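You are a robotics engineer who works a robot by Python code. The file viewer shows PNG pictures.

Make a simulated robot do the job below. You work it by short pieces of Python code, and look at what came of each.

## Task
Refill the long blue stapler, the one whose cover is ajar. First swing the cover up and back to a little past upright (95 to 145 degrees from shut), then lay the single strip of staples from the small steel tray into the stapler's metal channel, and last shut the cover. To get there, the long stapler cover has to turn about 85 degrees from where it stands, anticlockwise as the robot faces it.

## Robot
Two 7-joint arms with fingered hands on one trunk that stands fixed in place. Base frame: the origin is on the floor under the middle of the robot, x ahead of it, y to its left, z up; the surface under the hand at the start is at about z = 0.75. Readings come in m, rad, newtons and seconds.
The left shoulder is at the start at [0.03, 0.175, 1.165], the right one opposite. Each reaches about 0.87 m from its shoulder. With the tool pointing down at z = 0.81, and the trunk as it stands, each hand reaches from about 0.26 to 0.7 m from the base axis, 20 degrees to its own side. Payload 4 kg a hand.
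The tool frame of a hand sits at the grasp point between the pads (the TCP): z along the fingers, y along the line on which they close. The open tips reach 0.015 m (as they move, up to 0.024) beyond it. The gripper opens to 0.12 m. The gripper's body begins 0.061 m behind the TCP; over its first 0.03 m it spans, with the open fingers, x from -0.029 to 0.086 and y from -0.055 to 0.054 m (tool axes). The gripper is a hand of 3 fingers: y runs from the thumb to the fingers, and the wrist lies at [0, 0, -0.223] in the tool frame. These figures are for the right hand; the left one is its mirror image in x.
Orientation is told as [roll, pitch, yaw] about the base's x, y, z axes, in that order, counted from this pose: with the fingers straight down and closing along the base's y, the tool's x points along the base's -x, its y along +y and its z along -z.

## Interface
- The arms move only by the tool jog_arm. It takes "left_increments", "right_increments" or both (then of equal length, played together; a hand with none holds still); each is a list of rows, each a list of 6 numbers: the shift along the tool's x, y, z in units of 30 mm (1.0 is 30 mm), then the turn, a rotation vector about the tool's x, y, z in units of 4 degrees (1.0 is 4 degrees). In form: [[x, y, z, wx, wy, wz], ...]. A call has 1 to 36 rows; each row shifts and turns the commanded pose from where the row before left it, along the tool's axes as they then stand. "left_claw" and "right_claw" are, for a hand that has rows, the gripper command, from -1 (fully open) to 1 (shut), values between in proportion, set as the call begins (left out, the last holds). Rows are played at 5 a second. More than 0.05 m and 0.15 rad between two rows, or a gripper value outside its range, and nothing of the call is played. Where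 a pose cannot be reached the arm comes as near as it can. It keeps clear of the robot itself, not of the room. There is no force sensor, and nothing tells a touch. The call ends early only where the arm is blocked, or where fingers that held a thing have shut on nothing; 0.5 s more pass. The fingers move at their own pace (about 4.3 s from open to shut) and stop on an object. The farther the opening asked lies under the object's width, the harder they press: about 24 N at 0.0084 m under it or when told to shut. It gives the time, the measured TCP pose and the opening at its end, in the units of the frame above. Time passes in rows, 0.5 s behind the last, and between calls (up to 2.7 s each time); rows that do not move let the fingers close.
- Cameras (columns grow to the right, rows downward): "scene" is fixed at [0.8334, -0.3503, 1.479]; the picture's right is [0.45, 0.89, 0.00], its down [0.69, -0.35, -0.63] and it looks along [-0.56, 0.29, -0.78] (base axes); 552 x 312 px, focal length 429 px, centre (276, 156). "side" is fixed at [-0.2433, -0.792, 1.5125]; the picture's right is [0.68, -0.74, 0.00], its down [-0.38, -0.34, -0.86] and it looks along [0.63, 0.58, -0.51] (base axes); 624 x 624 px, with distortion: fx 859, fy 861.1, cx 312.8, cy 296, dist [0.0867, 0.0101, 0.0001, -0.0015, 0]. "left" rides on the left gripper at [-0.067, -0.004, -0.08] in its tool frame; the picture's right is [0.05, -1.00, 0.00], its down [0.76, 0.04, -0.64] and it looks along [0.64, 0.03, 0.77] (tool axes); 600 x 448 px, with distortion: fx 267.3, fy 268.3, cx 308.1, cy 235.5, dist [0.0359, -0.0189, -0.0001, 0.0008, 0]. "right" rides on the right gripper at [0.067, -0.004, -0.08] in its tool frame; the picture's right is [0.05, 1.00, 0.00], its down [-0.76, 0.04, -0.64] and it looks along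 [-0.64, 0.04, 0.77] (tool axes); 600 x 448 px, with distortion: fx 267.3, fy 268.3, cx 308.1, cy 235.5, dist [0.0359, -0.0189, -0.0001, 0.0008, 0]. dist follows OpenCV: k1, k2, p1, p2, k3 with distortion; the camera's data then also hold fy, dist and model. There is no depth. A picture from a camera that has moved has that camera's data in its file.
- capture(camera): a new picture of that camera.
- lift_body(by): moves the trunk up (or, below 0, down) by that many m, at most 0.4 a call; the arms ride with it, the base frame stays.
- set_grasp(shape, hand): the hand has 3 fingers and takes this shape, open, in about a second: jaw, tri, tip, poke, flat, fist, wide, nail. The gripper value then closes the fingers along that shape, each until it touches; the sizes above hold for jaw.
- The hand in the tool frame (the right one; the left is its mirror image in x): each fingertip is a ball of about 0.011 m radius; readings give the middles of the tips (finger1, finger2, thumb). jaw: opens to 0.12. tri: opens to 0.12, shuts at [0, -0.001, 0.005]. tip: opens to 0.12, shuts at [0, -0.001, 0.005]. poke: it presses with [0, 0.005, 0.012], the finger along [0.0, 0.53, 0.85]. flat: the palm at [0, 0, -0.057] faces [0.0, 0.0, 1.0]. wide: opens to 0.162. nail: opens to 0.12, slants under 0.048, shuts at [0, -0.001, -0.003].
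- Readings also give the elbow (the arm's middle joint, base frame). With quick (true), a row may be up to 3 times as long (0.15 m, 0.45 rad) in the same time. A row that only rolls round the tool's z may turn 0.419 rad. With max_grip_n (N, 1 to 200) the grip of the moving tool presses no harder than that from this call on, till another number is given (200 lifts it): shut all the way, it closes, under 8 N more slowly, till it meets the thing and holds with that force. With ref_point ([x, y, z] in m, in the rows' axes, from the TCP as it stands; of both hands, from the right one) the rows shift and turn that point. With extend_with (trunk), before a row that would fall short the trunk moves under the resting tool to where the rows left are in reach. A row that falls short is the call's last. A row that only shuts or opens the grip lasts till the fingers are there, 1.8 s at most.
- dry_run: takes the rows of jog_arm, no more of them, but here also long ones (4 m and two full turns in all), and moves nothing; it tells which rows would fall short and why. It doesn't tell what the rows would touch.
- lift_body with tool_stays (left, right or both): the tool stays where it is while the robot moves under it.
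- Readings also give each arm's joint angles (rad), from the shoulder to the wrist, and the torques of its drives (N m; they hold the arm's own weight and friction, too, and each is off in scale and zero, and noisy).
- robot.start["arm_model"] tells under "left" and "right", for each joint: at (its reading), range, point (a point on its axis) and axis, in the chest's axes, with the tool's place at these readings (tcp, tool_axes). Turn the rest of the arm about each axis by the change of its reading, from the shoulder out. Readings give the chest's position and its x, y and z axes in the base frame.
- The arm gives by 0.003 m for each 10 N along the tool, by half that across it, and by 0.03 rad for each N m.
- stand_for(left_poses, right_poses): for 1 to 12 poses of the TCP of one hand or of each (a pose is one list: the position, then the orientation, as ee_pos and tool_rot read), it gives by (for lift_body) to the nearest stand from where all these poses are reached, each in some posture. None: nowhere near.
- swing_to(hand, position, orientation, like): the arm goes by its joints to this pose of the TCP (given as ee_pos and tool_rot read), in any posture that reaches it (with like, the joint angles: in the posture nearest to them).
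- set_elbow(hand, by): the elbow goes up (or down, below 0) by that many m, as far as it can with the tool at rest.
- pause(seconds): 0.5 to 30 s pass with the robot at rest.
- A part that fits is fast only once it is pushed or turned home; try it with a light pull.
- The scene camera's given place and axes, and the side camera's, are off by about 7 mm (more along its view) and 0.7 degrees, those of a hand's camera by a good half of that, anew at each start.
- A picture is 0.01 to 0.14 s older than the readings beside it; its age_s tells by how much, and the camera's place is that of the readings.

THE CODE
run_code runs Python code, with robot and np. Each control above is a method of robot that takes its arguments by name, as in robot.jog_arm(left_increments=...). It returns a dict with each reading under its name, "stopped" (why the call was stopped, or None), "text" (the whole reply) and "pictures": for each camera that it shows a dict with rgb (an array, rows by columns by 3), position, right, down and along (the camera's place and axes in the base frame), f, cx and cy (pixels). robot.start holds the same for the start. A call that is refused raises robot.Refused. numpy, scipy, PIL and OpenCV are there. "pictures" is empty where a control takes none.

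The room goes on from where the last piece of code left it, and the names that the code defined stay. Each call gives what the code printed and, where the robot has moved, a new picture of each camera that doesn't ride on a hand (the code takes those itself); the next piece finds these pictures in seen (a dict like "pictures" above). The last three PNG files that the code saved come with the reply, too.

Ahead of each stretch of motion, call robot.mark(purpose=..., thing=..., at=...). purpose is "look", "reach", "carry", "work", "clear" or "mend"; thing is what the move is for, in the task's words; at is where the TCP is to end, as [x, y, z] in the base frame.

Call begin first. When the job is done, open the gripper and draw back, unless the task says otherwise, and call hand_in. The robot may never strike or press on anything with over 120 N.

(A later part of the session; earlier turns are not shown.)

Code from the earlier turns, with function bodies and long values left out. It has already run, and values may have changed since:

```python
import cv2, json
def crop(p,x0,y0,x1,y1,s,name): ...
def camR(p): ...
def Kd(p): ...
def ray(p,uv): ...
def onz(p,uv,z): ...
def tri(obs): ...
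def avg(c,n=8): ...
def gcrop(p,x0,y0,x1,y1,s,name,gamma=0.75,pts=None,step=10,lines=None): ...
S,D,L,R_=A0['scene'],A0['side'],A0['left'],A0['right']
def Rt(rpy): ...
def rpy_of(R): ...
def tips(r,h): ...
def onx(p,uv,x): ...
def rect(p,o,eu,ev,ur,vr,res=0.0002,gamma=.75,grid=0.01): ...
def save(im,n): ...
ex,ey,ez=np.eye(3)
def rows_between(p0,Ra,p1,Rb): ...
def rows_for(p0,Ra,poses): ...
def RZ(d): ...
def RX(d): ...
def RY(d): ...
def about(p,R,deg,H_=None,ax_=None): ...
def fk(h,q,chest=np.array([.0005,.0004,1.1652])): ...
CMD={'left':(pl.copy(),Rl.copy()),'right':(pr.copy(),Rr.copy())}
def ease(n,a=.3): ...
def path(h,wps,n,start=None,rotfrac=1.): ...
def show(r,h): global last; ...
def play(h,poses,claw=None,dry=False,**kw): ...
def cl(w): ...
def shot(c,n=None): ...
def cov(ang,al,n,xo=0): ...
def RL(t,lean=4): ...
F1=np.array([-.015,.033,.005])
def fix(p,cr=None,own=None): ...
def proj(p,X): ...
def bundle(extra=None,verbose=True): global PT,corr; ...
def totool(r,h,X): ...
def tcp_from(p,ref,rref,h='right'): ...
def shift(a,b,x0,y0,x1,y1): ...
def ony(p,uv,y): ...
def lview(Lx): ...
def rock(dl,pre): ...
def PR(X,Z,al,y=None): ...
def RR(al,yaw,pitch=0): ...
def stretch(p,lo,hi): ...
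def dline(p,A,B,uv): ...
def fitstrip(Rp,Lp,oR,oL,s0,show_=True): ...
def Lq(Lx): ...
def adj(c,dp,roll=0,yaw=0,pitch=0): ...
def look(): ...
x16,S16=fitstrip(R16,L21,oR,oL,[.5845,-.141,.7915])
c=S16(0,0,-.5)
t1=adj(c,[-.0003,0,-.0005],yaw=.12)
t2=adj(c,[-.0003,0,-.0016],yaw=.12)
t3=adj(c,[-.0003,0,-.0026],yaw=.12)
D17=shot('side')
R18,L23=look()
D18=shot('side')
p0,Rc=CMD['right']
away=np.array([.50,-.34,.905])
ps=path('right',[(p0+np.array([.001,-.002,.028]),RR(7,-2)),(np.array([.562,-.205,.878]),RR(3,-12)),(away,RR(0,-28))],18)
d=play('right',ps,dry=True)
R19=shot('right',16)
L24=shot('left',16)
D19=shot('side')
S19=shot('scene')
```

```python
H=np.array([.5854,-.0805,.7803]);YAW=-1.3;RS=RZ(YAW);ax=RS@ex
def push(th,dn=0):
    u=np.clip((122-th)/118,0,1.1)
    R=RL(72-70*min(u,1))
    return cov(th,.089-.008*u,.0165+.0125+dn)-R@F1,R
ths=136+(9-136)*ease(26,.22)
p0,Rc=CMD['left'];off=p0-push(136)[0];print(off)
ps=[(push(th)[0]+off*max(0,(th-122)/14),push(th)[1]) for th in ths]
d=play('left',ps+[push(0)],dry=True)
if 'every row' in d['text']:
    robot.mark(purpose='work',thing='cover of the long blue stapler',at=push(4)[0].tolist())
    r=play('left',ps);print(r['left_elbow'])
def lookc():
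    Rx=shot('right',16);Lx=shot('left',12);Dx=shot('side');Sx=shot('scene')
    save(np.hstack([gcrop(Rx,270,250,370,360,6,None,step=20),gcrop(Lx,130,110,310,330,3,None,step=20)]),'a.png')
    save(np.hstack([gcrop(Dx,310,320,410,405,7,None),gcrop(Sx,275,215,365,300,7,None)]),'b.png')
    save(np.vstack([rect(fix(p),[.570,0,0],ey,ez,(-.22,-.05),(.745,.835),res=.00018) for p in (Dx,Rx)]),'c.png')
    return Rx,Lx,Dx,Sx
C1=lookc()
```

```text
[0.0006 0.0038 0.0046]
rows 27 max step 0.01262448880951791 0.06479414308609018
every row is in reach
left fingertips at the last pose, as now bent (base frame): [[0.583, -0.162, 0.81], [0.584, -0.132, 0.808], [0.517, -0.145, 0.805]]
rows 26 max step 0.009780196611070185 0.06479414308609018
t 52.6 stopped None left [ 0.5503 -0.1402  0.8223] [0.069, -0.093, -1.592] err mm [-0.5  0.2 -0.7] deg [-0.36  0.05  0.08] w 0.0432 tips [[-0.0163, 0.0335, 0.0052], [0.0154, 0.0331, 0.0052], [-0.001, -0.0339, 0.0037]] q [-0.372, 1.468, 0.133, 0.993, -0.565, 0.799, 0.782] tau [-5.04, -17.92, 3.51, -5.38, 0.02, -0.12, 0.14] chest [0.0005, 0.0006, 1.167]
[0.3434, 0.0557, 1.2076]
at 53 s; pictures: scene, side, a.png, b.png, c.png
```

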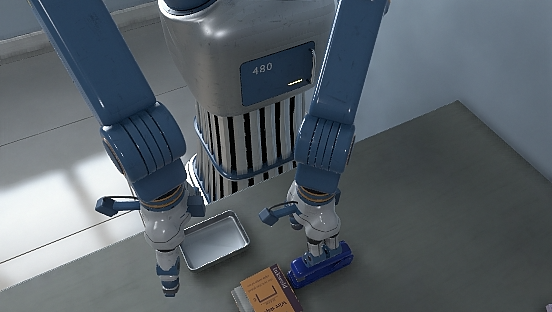

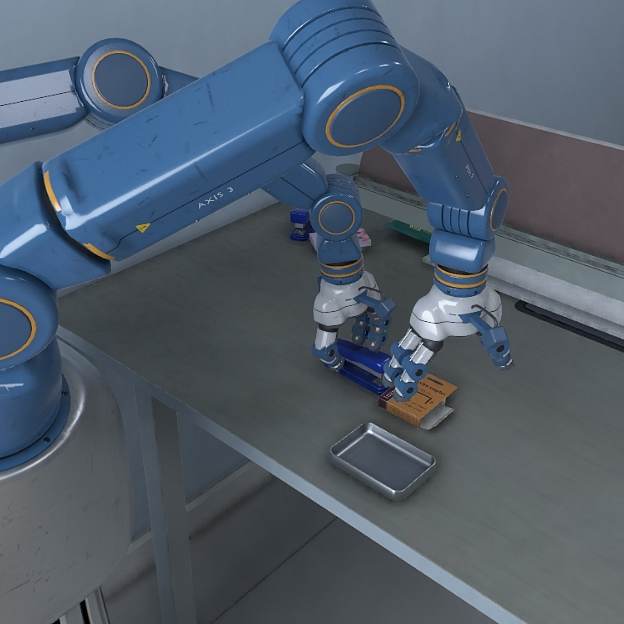

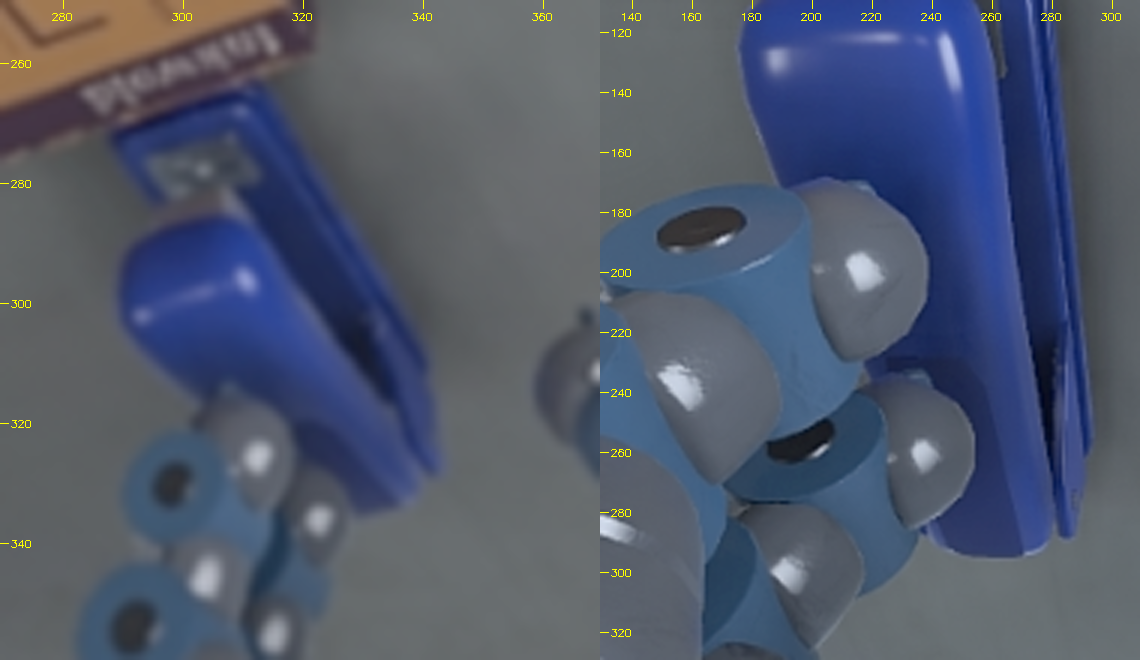

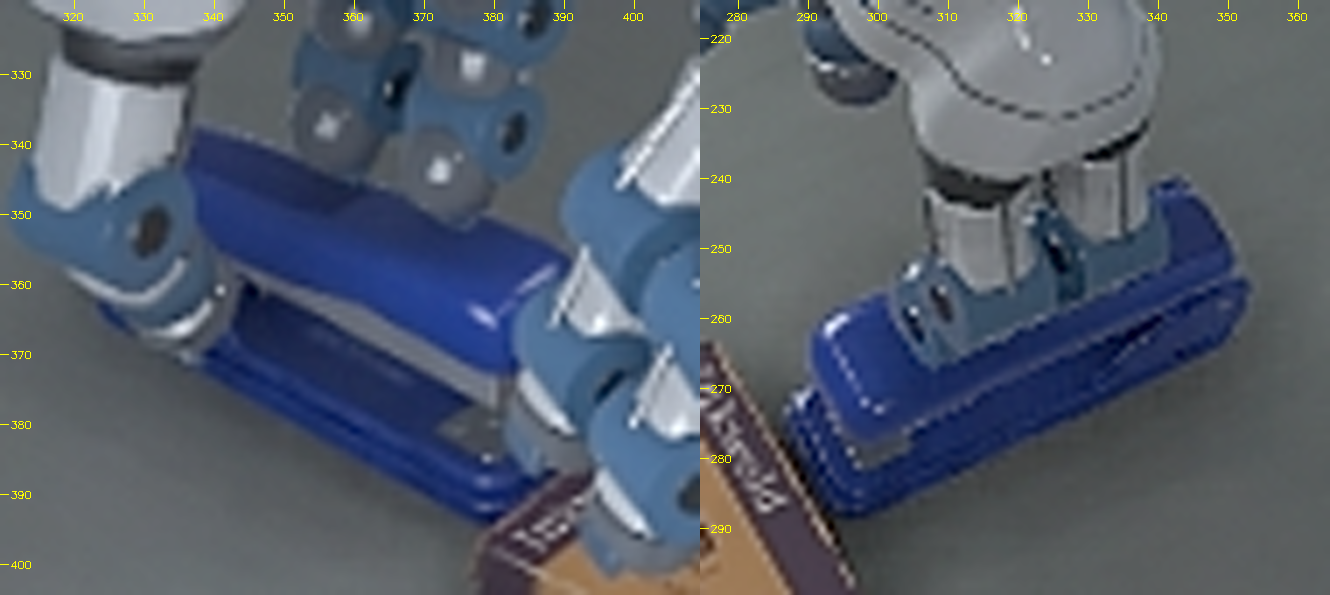

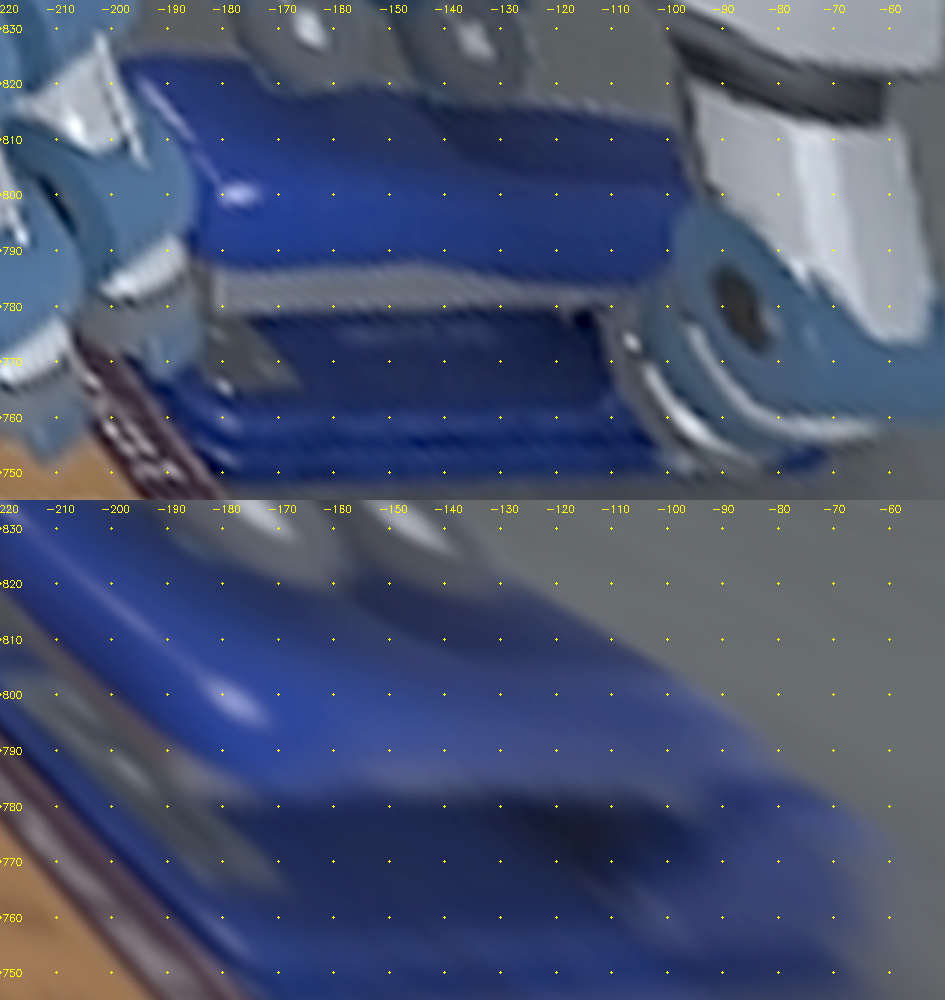

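```python
robot.mark(purpose='work',thing='cover of the long blue stapler',at=push(4)[0].tolist())
r=play('left',[push(t) for t in (8,6.4,4.8,3.8)])
C2=lookc()
```

```text
rows 4 max step 0.0021605322799653115 0.016565836968081858
t 53.7 stopped None left [ 0.5516 -0.1421  0.817 ] [0.072, -0.04, -1.59] err mm [0.9 1.4 0.2] deg [-0.29 -0.12  0.2 ] w 0.0432 tips [[-0.0162, 0.0324, 0.0052], [0.0154, 0.0331, 0.0052], [-0.001, -0.0339, 0.0037]] q [-0.403, 1.508, 0.11, 0.927, -0.572, 0.853, 0.796] tau [-5.42, -17.89, 2.69, -4.98, -0.12, -0.08, 0.18] chest [0.0003, 0.0007, 1.167]
at 54 s; pictures: scene, side, a.png, b.png, c.png
```

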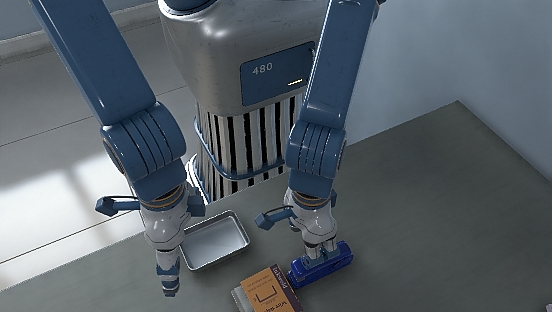

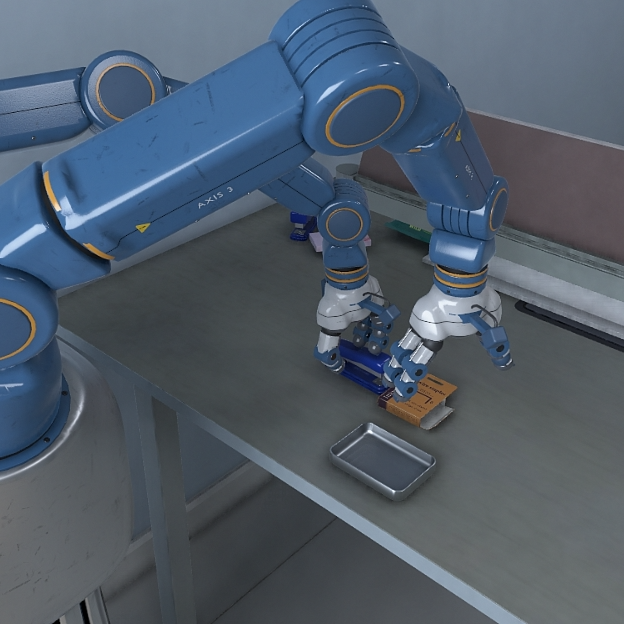

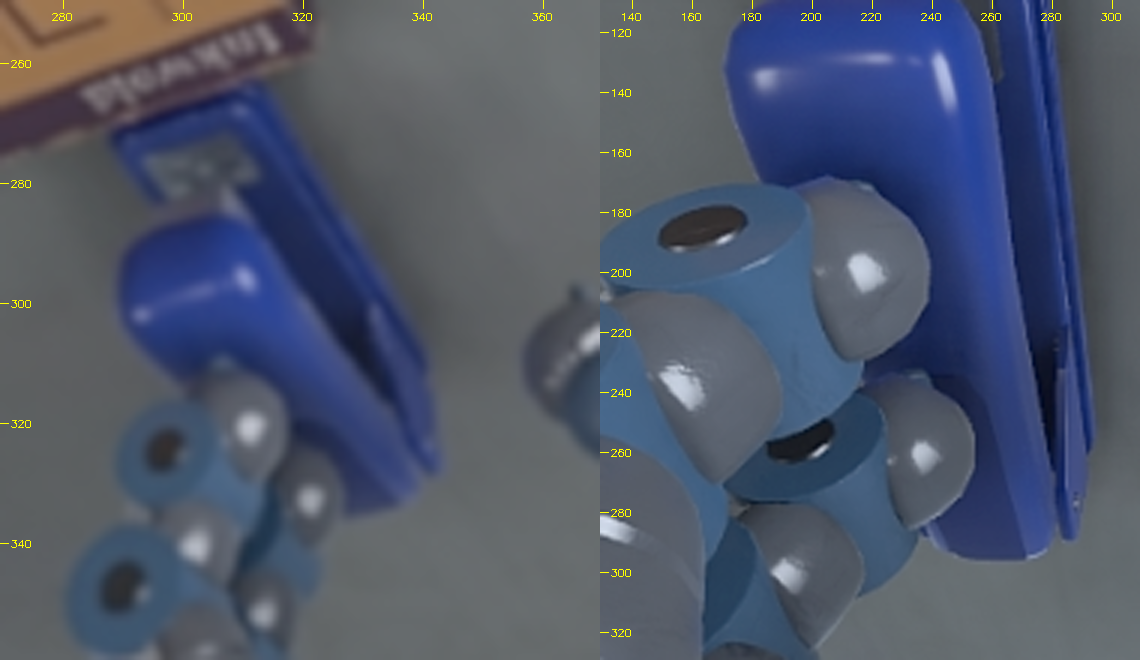

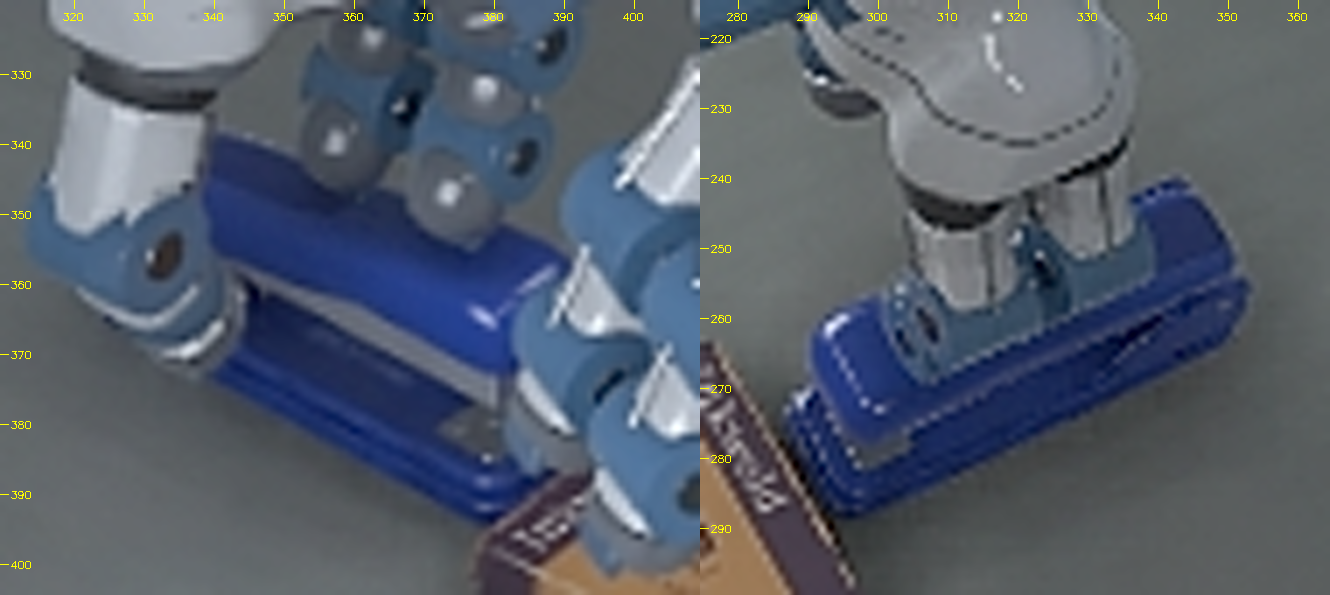

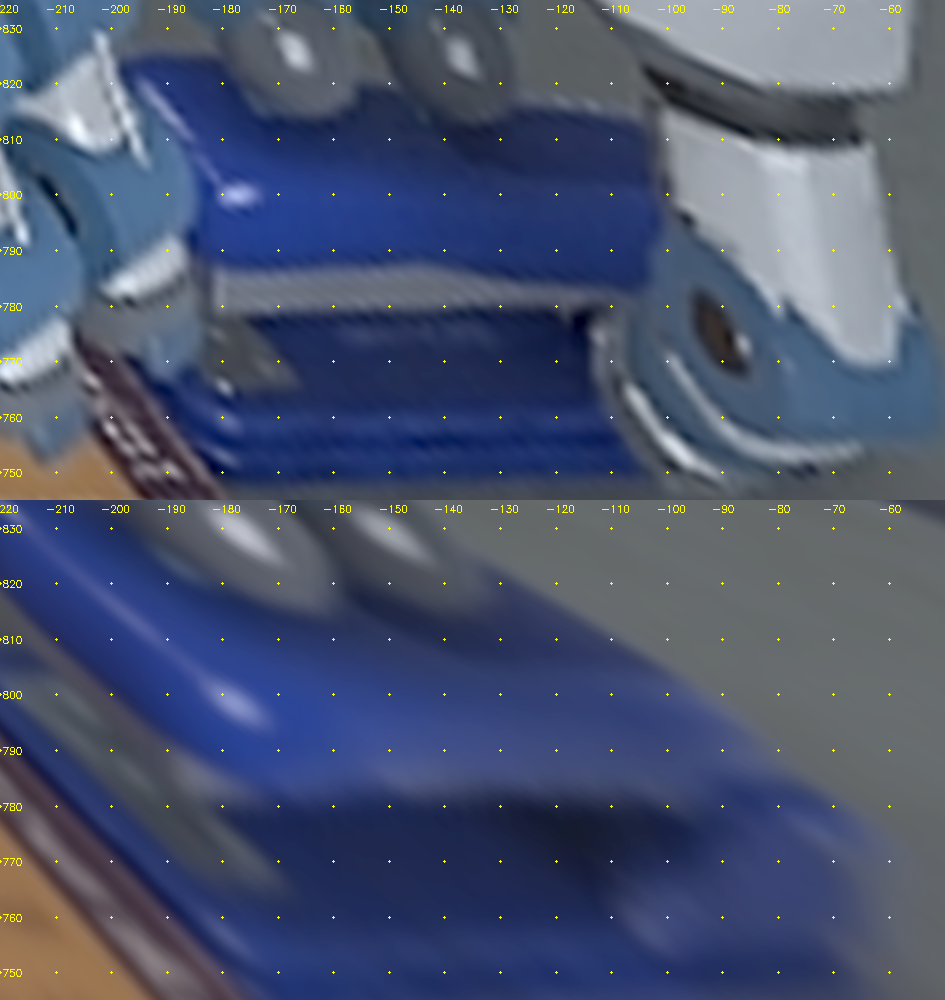

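```python
p0,Rc=CMD['left']
robot.mark(purpose='work',thing='cover of the long blue stapler',at=(p0-[0,0,.002]).tolist())
r=play('left',[(p0-np.array([0,0,z]),Rc) for z in (.0015,.003,.004)])
C3=lookc()
print('cover shift side',shift(C2[2],C3[2],362,359,382,373),'scene',shift(C2[3],C3[3],288,256,301,278),'right',shift(C2[0],C3[0],286,284,316,304),'base right',shift(C2[0],C3[0],270,240,325,272))
```

```text
rows 3 max step 0.0015000000000000568 0.0
t 54.6 stopped None left [ 0.5496 -0.1441  0.8147] [0.074, -0.039, -1.59] err mm [-1.1 -0.6  1.9] deg [-0.24 -0.23  0.21] w 0.0432 tips [[-0.0156, 0.0324, 0.0045], [0.0154, 0.0331, 0.0052], [-0.001, -0.0339, 0.0037]] q [-0.405, 1.517, 0.108, 0.925, -0.572, 0.846, 0.798] tau [-4.96, -17.4, 2.74, -5.1, -0.08, -0.03, 0.1] chest [0.0002, 0.0007, 1.167]
cover shift side [0.1068 2.4405] scene [-0.3134  1.0008] right [-0.2459 -3.5272] base right [-0.0594 -0.0329]
at 55 s; pictures: scene, side, a.png, b.png, c.png
```

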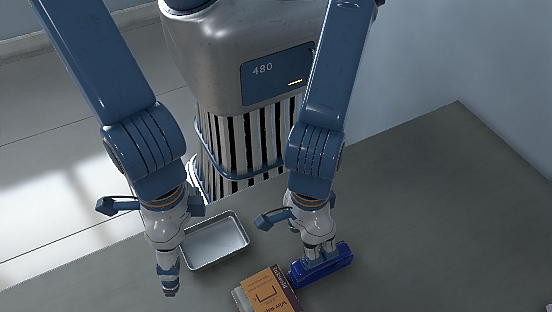

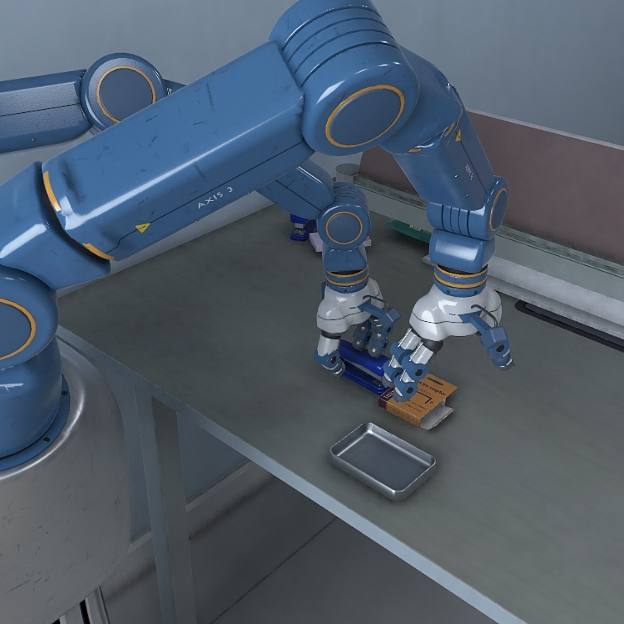

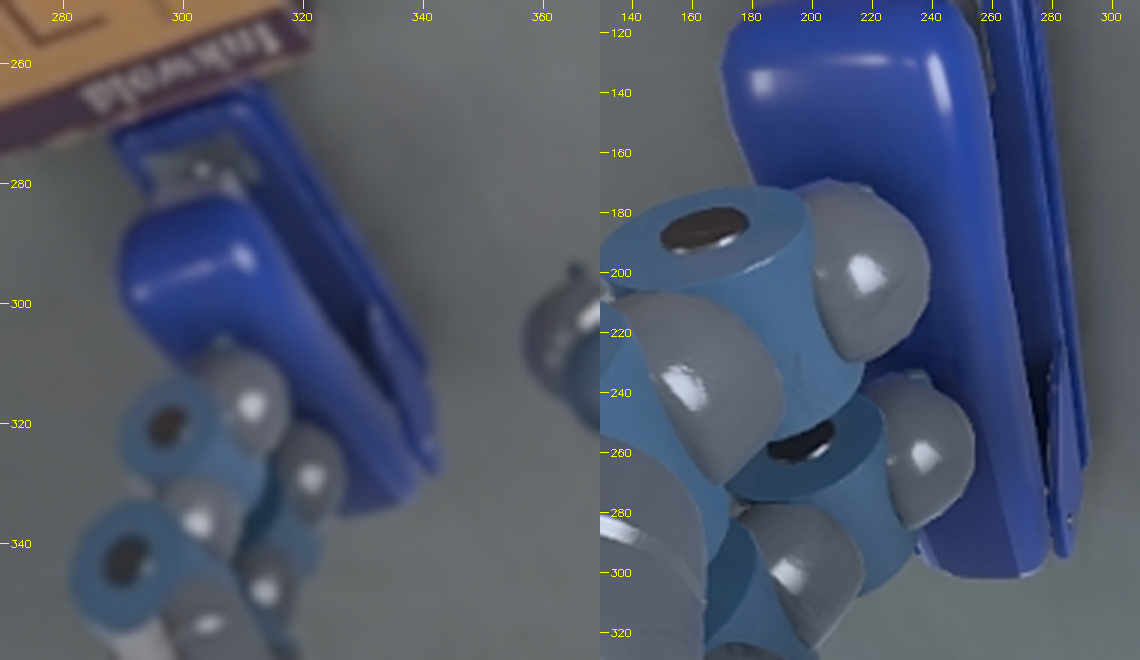

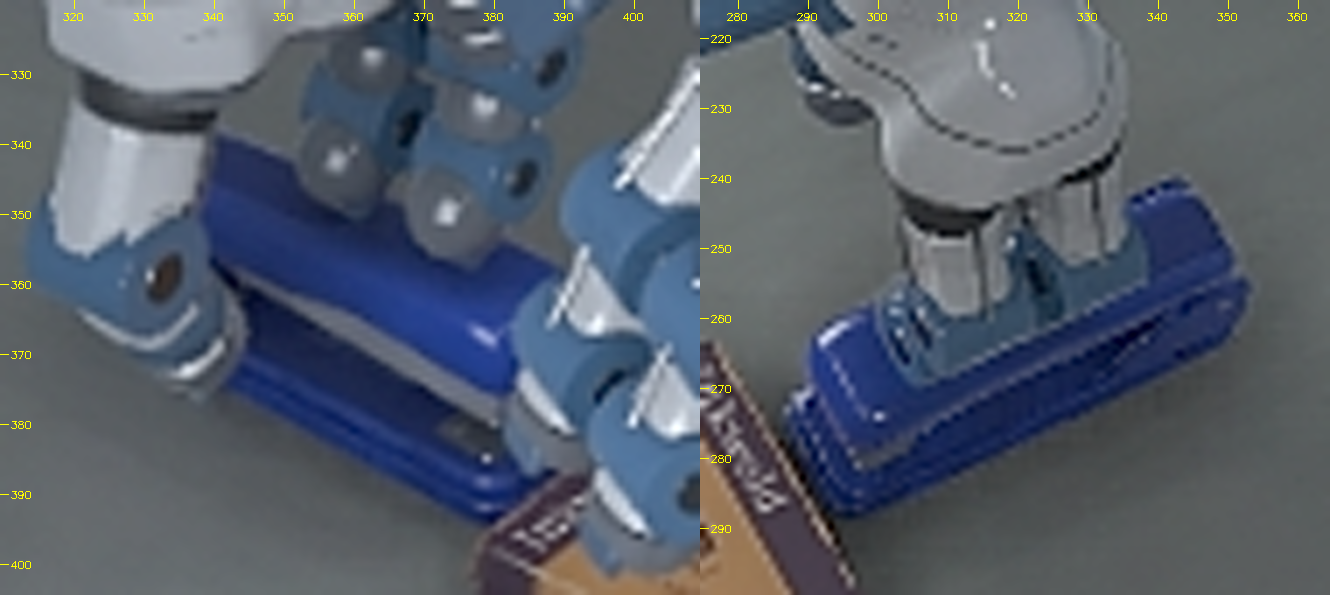

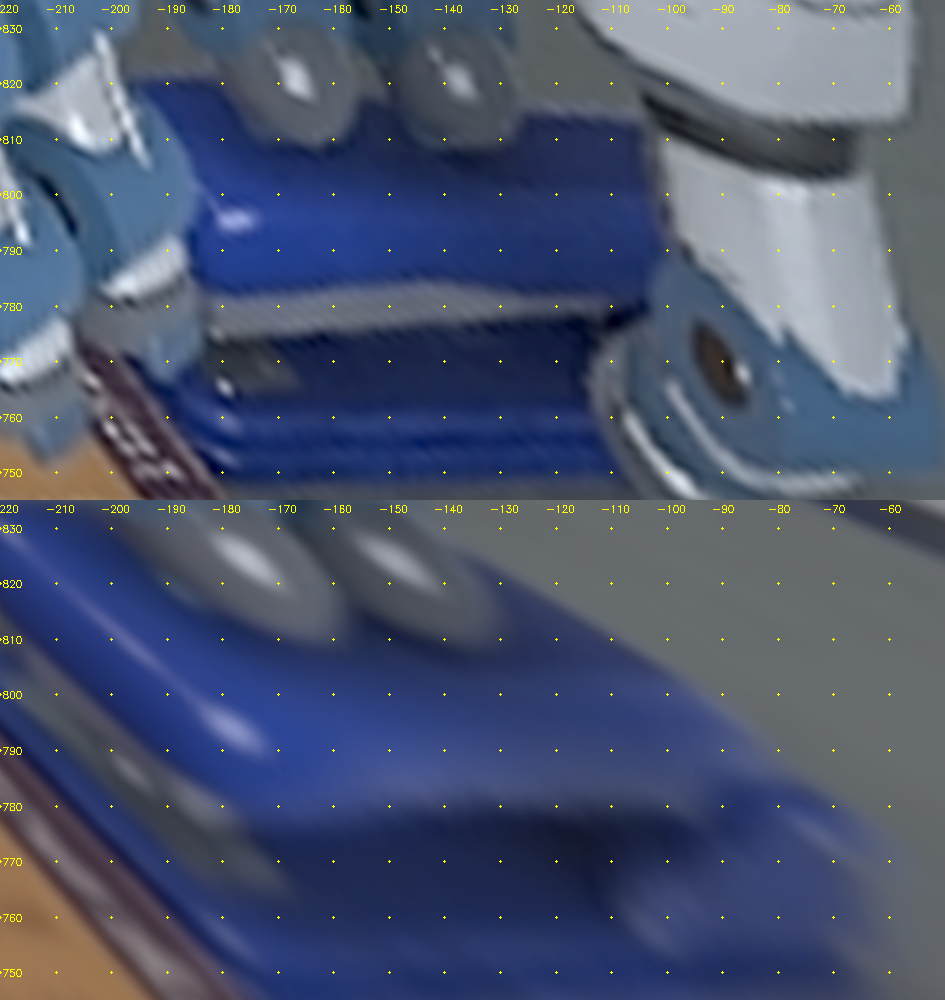

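```python
p0,Rc=CMD['left']
awayL=np.array([.53,.0,.945])
ps=path('left',[(p0+np.array([0,.002,.03]),RL(3)),(np.array([.543,-.10,.90]),RL(6)),(awayL,RL(8))],15)
d=play('left',ps,dry=True)
if 'every row' in d['text']:
    robot.mark(purpose='clear',thing='cover of the long blue stapler',at=awayL.tolist())
    r=play('left',ps,claw=-1,max_grip_n=200)
C4=lookc()
print('cover vs before press',shift(C2[2],C4[2],362,359,382,373),shift(C2[0],C4[0],286,284,316,304))
a=rect(fix(D),[.5675,0,0],ey,ez,(-.21,-.05),(.74,.88),res=.0002,grid=0)
b=rect(fix(C4[2]),[.5685,0,0],ey,ez,(-.21,-.05),(.74,.88),res=.0002)
hc=((-.0803+.21)/.0002,(.88-.7803)/.0002)
a=cv2.warpAffine(a,cv2.getRotationMatrix2D(hc,35,1),(a.shape[1],a.shape[0]))
save(np.vstack([a[200:],b[200:]]),'c.png')
print('box',shift(D,C4[2],425,375,460,430),'tray',shift(D,C4[2],325,470,440,505))
```

```text
rows 15 max step 0.021518229891791137 0.014682264644352693
every row is in reach
left fingertips at the last pose, as now bent (base frame): [[0.562, -0.016, 0.944], [0.564, 0.014, 0.94], [0.496, 0.0, 0.938]]
rows 15 max step 0.021518229891791137 0.014682264644352693
t 58.0 stopped None left [ 0.5312 -0.0012  0.944 ] [0.071, -0.141, -1.59] err mm [ 1.2 -1.2 -1. ] deg [-0.08 -0.07  0.21] w 0.1193 tips [[-0.0148, 0.0713, 0.0054], [0.0151, 0.0706, 0.0051], [0.0002, -0.0725, 0.002]] q [-0.152, 0.932, 0.176, 1.566, -0.562, 0.717, 0.668] tau [-5.26, -15.22, 4.34, -4.89, 0.07, -0.13, 0.14] chest [0.0005, 0.0006, 1.1669]
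cover vs before press [-0.0364 -0.1241] [0.1293 0.2387]
box [-0.0313  0.0178] tray [-0.0154 -0.1022]
at 58 s; pictures: scene, side, a.png, b.png, c.png
```

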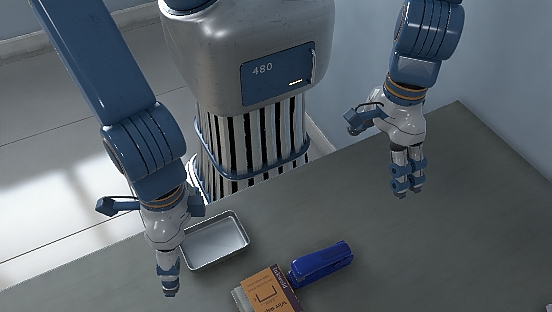

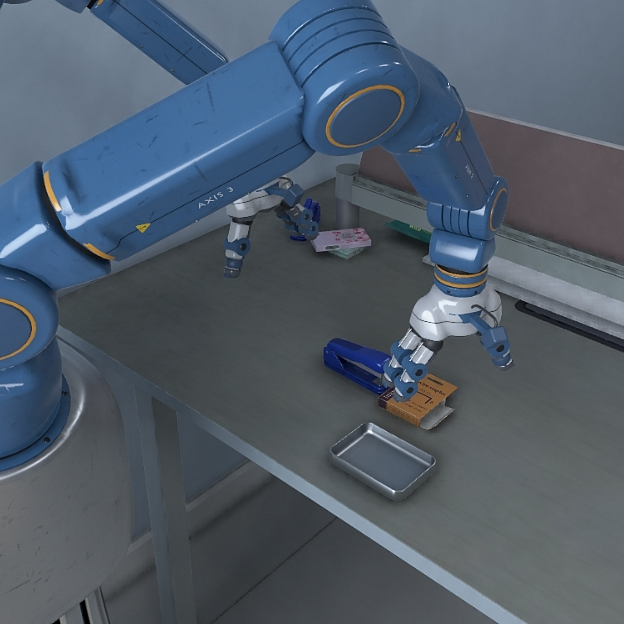

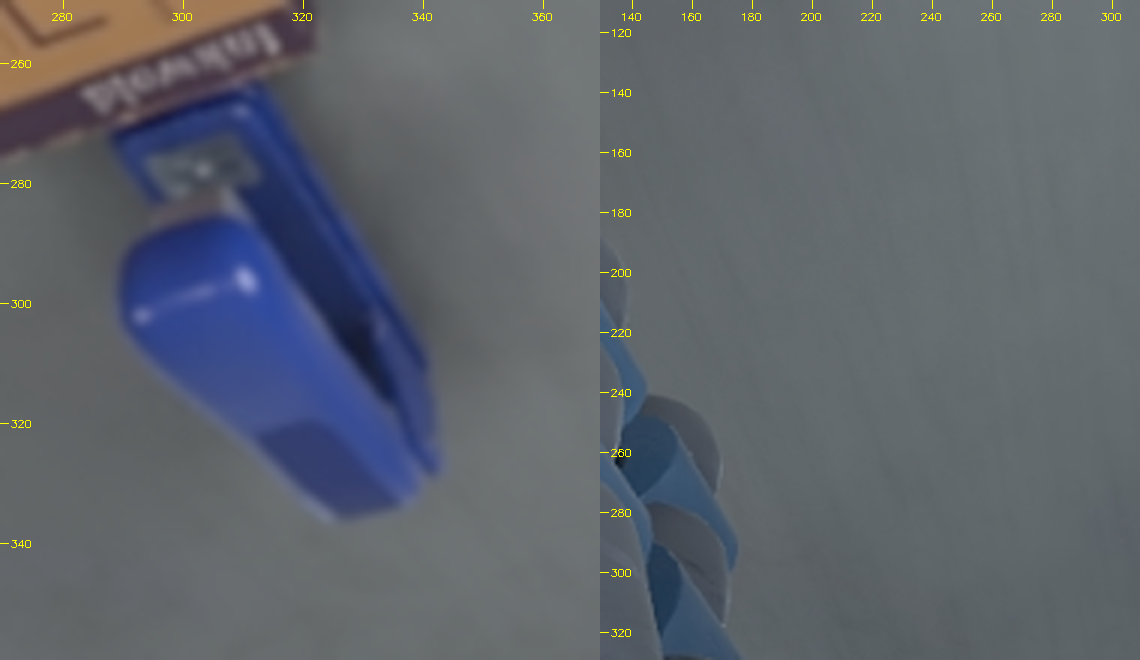

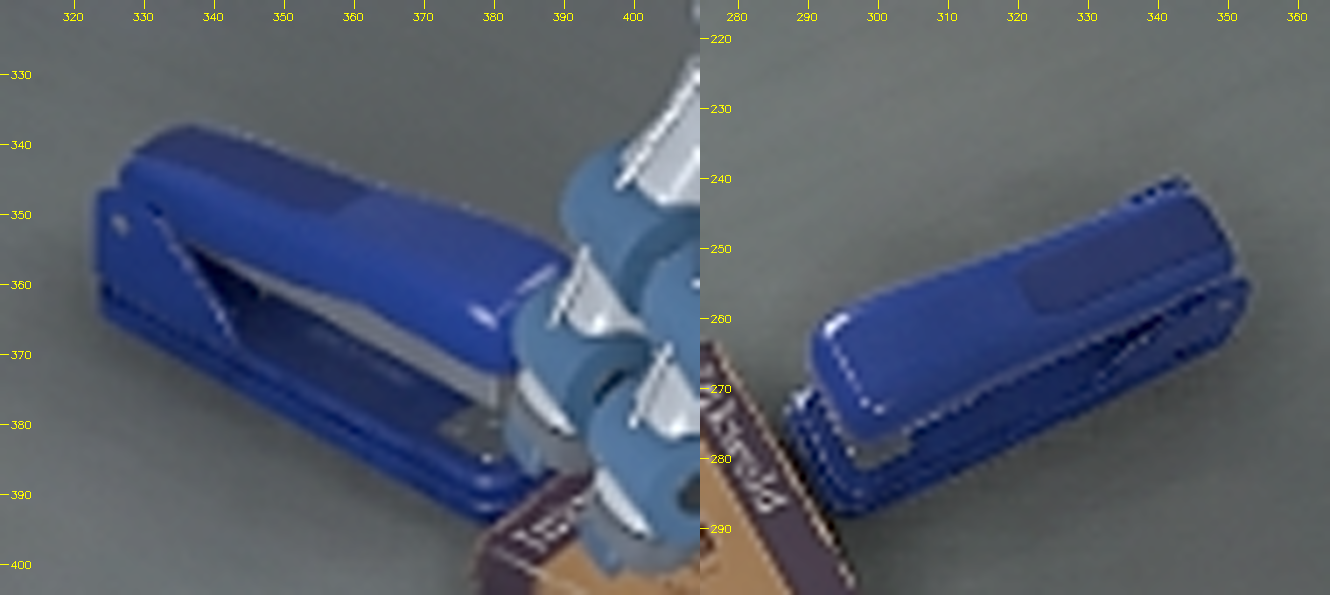

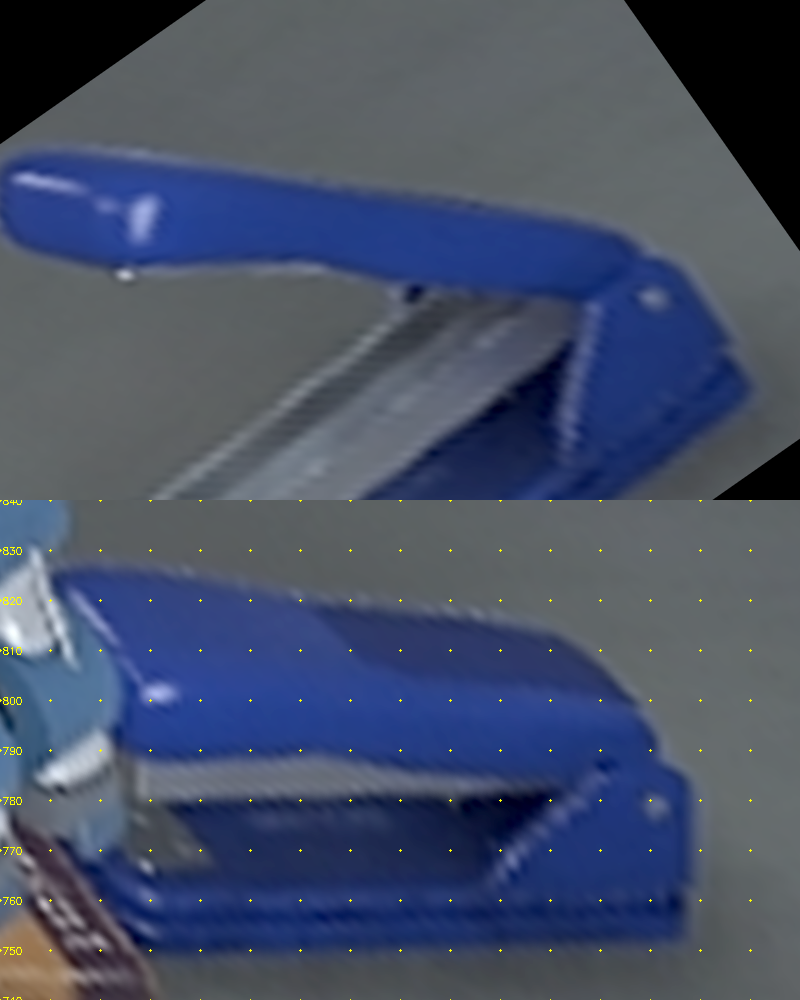

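```python
Rx,Dx,Sx=fix(C4[0]),fix(C4[2]),fix(C4[3])
n=tri([(Rx,(321,319.3)),(Dx,(355.7,350.5)),(Sx,(319.5,252.5))]);f=tri([(Rx,(311.5,322.7)),(Dx,(363,345.5)),(Sx,(324,260))]);print(n,f)
m=(n[0]+f[0])/2-H; shut=np.degrees(np.arctan2(m[2],-m[1]));rad=np.hypot(m[1],m[2]);print('pad angle shut',shut,rad,'start',np.degrees(np.arctan2(.0407,.0267))-shut)
q=Lq(L24)
best=min(np.arange(100,170,.2),key=lambda a:abs(proj(q,cov(a,rad,0))[0][1]-145));print('open',best-shut)
save(np.hstack([gcrop(p,280,185,390,265,5,None) for p in (D,C4[2])]),'a.png')
```

```text
(array([ 0.5772, -0.1288,  0.7986]), [array([0.8, 0.5]), array([0.2, 0.2]), array([0. , 0.4])]) (array([ 0.5921, -0.1292,  0.7997]), [array([-0.7,  0.6]), array([-0.4,  0.5]), array([-0.1, -0.1])])
pad angle shut 21.28515095187766 0.05202960128394143 start 35.449186941504024
open 120.51484904812293
at 58 s; pictures: a.png
```

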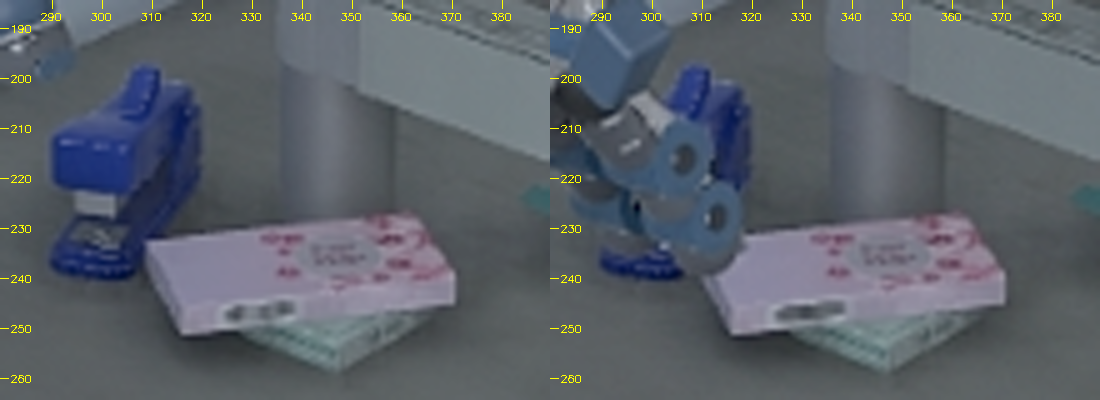

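Request:
hand_in()

```text
Handed in.
```

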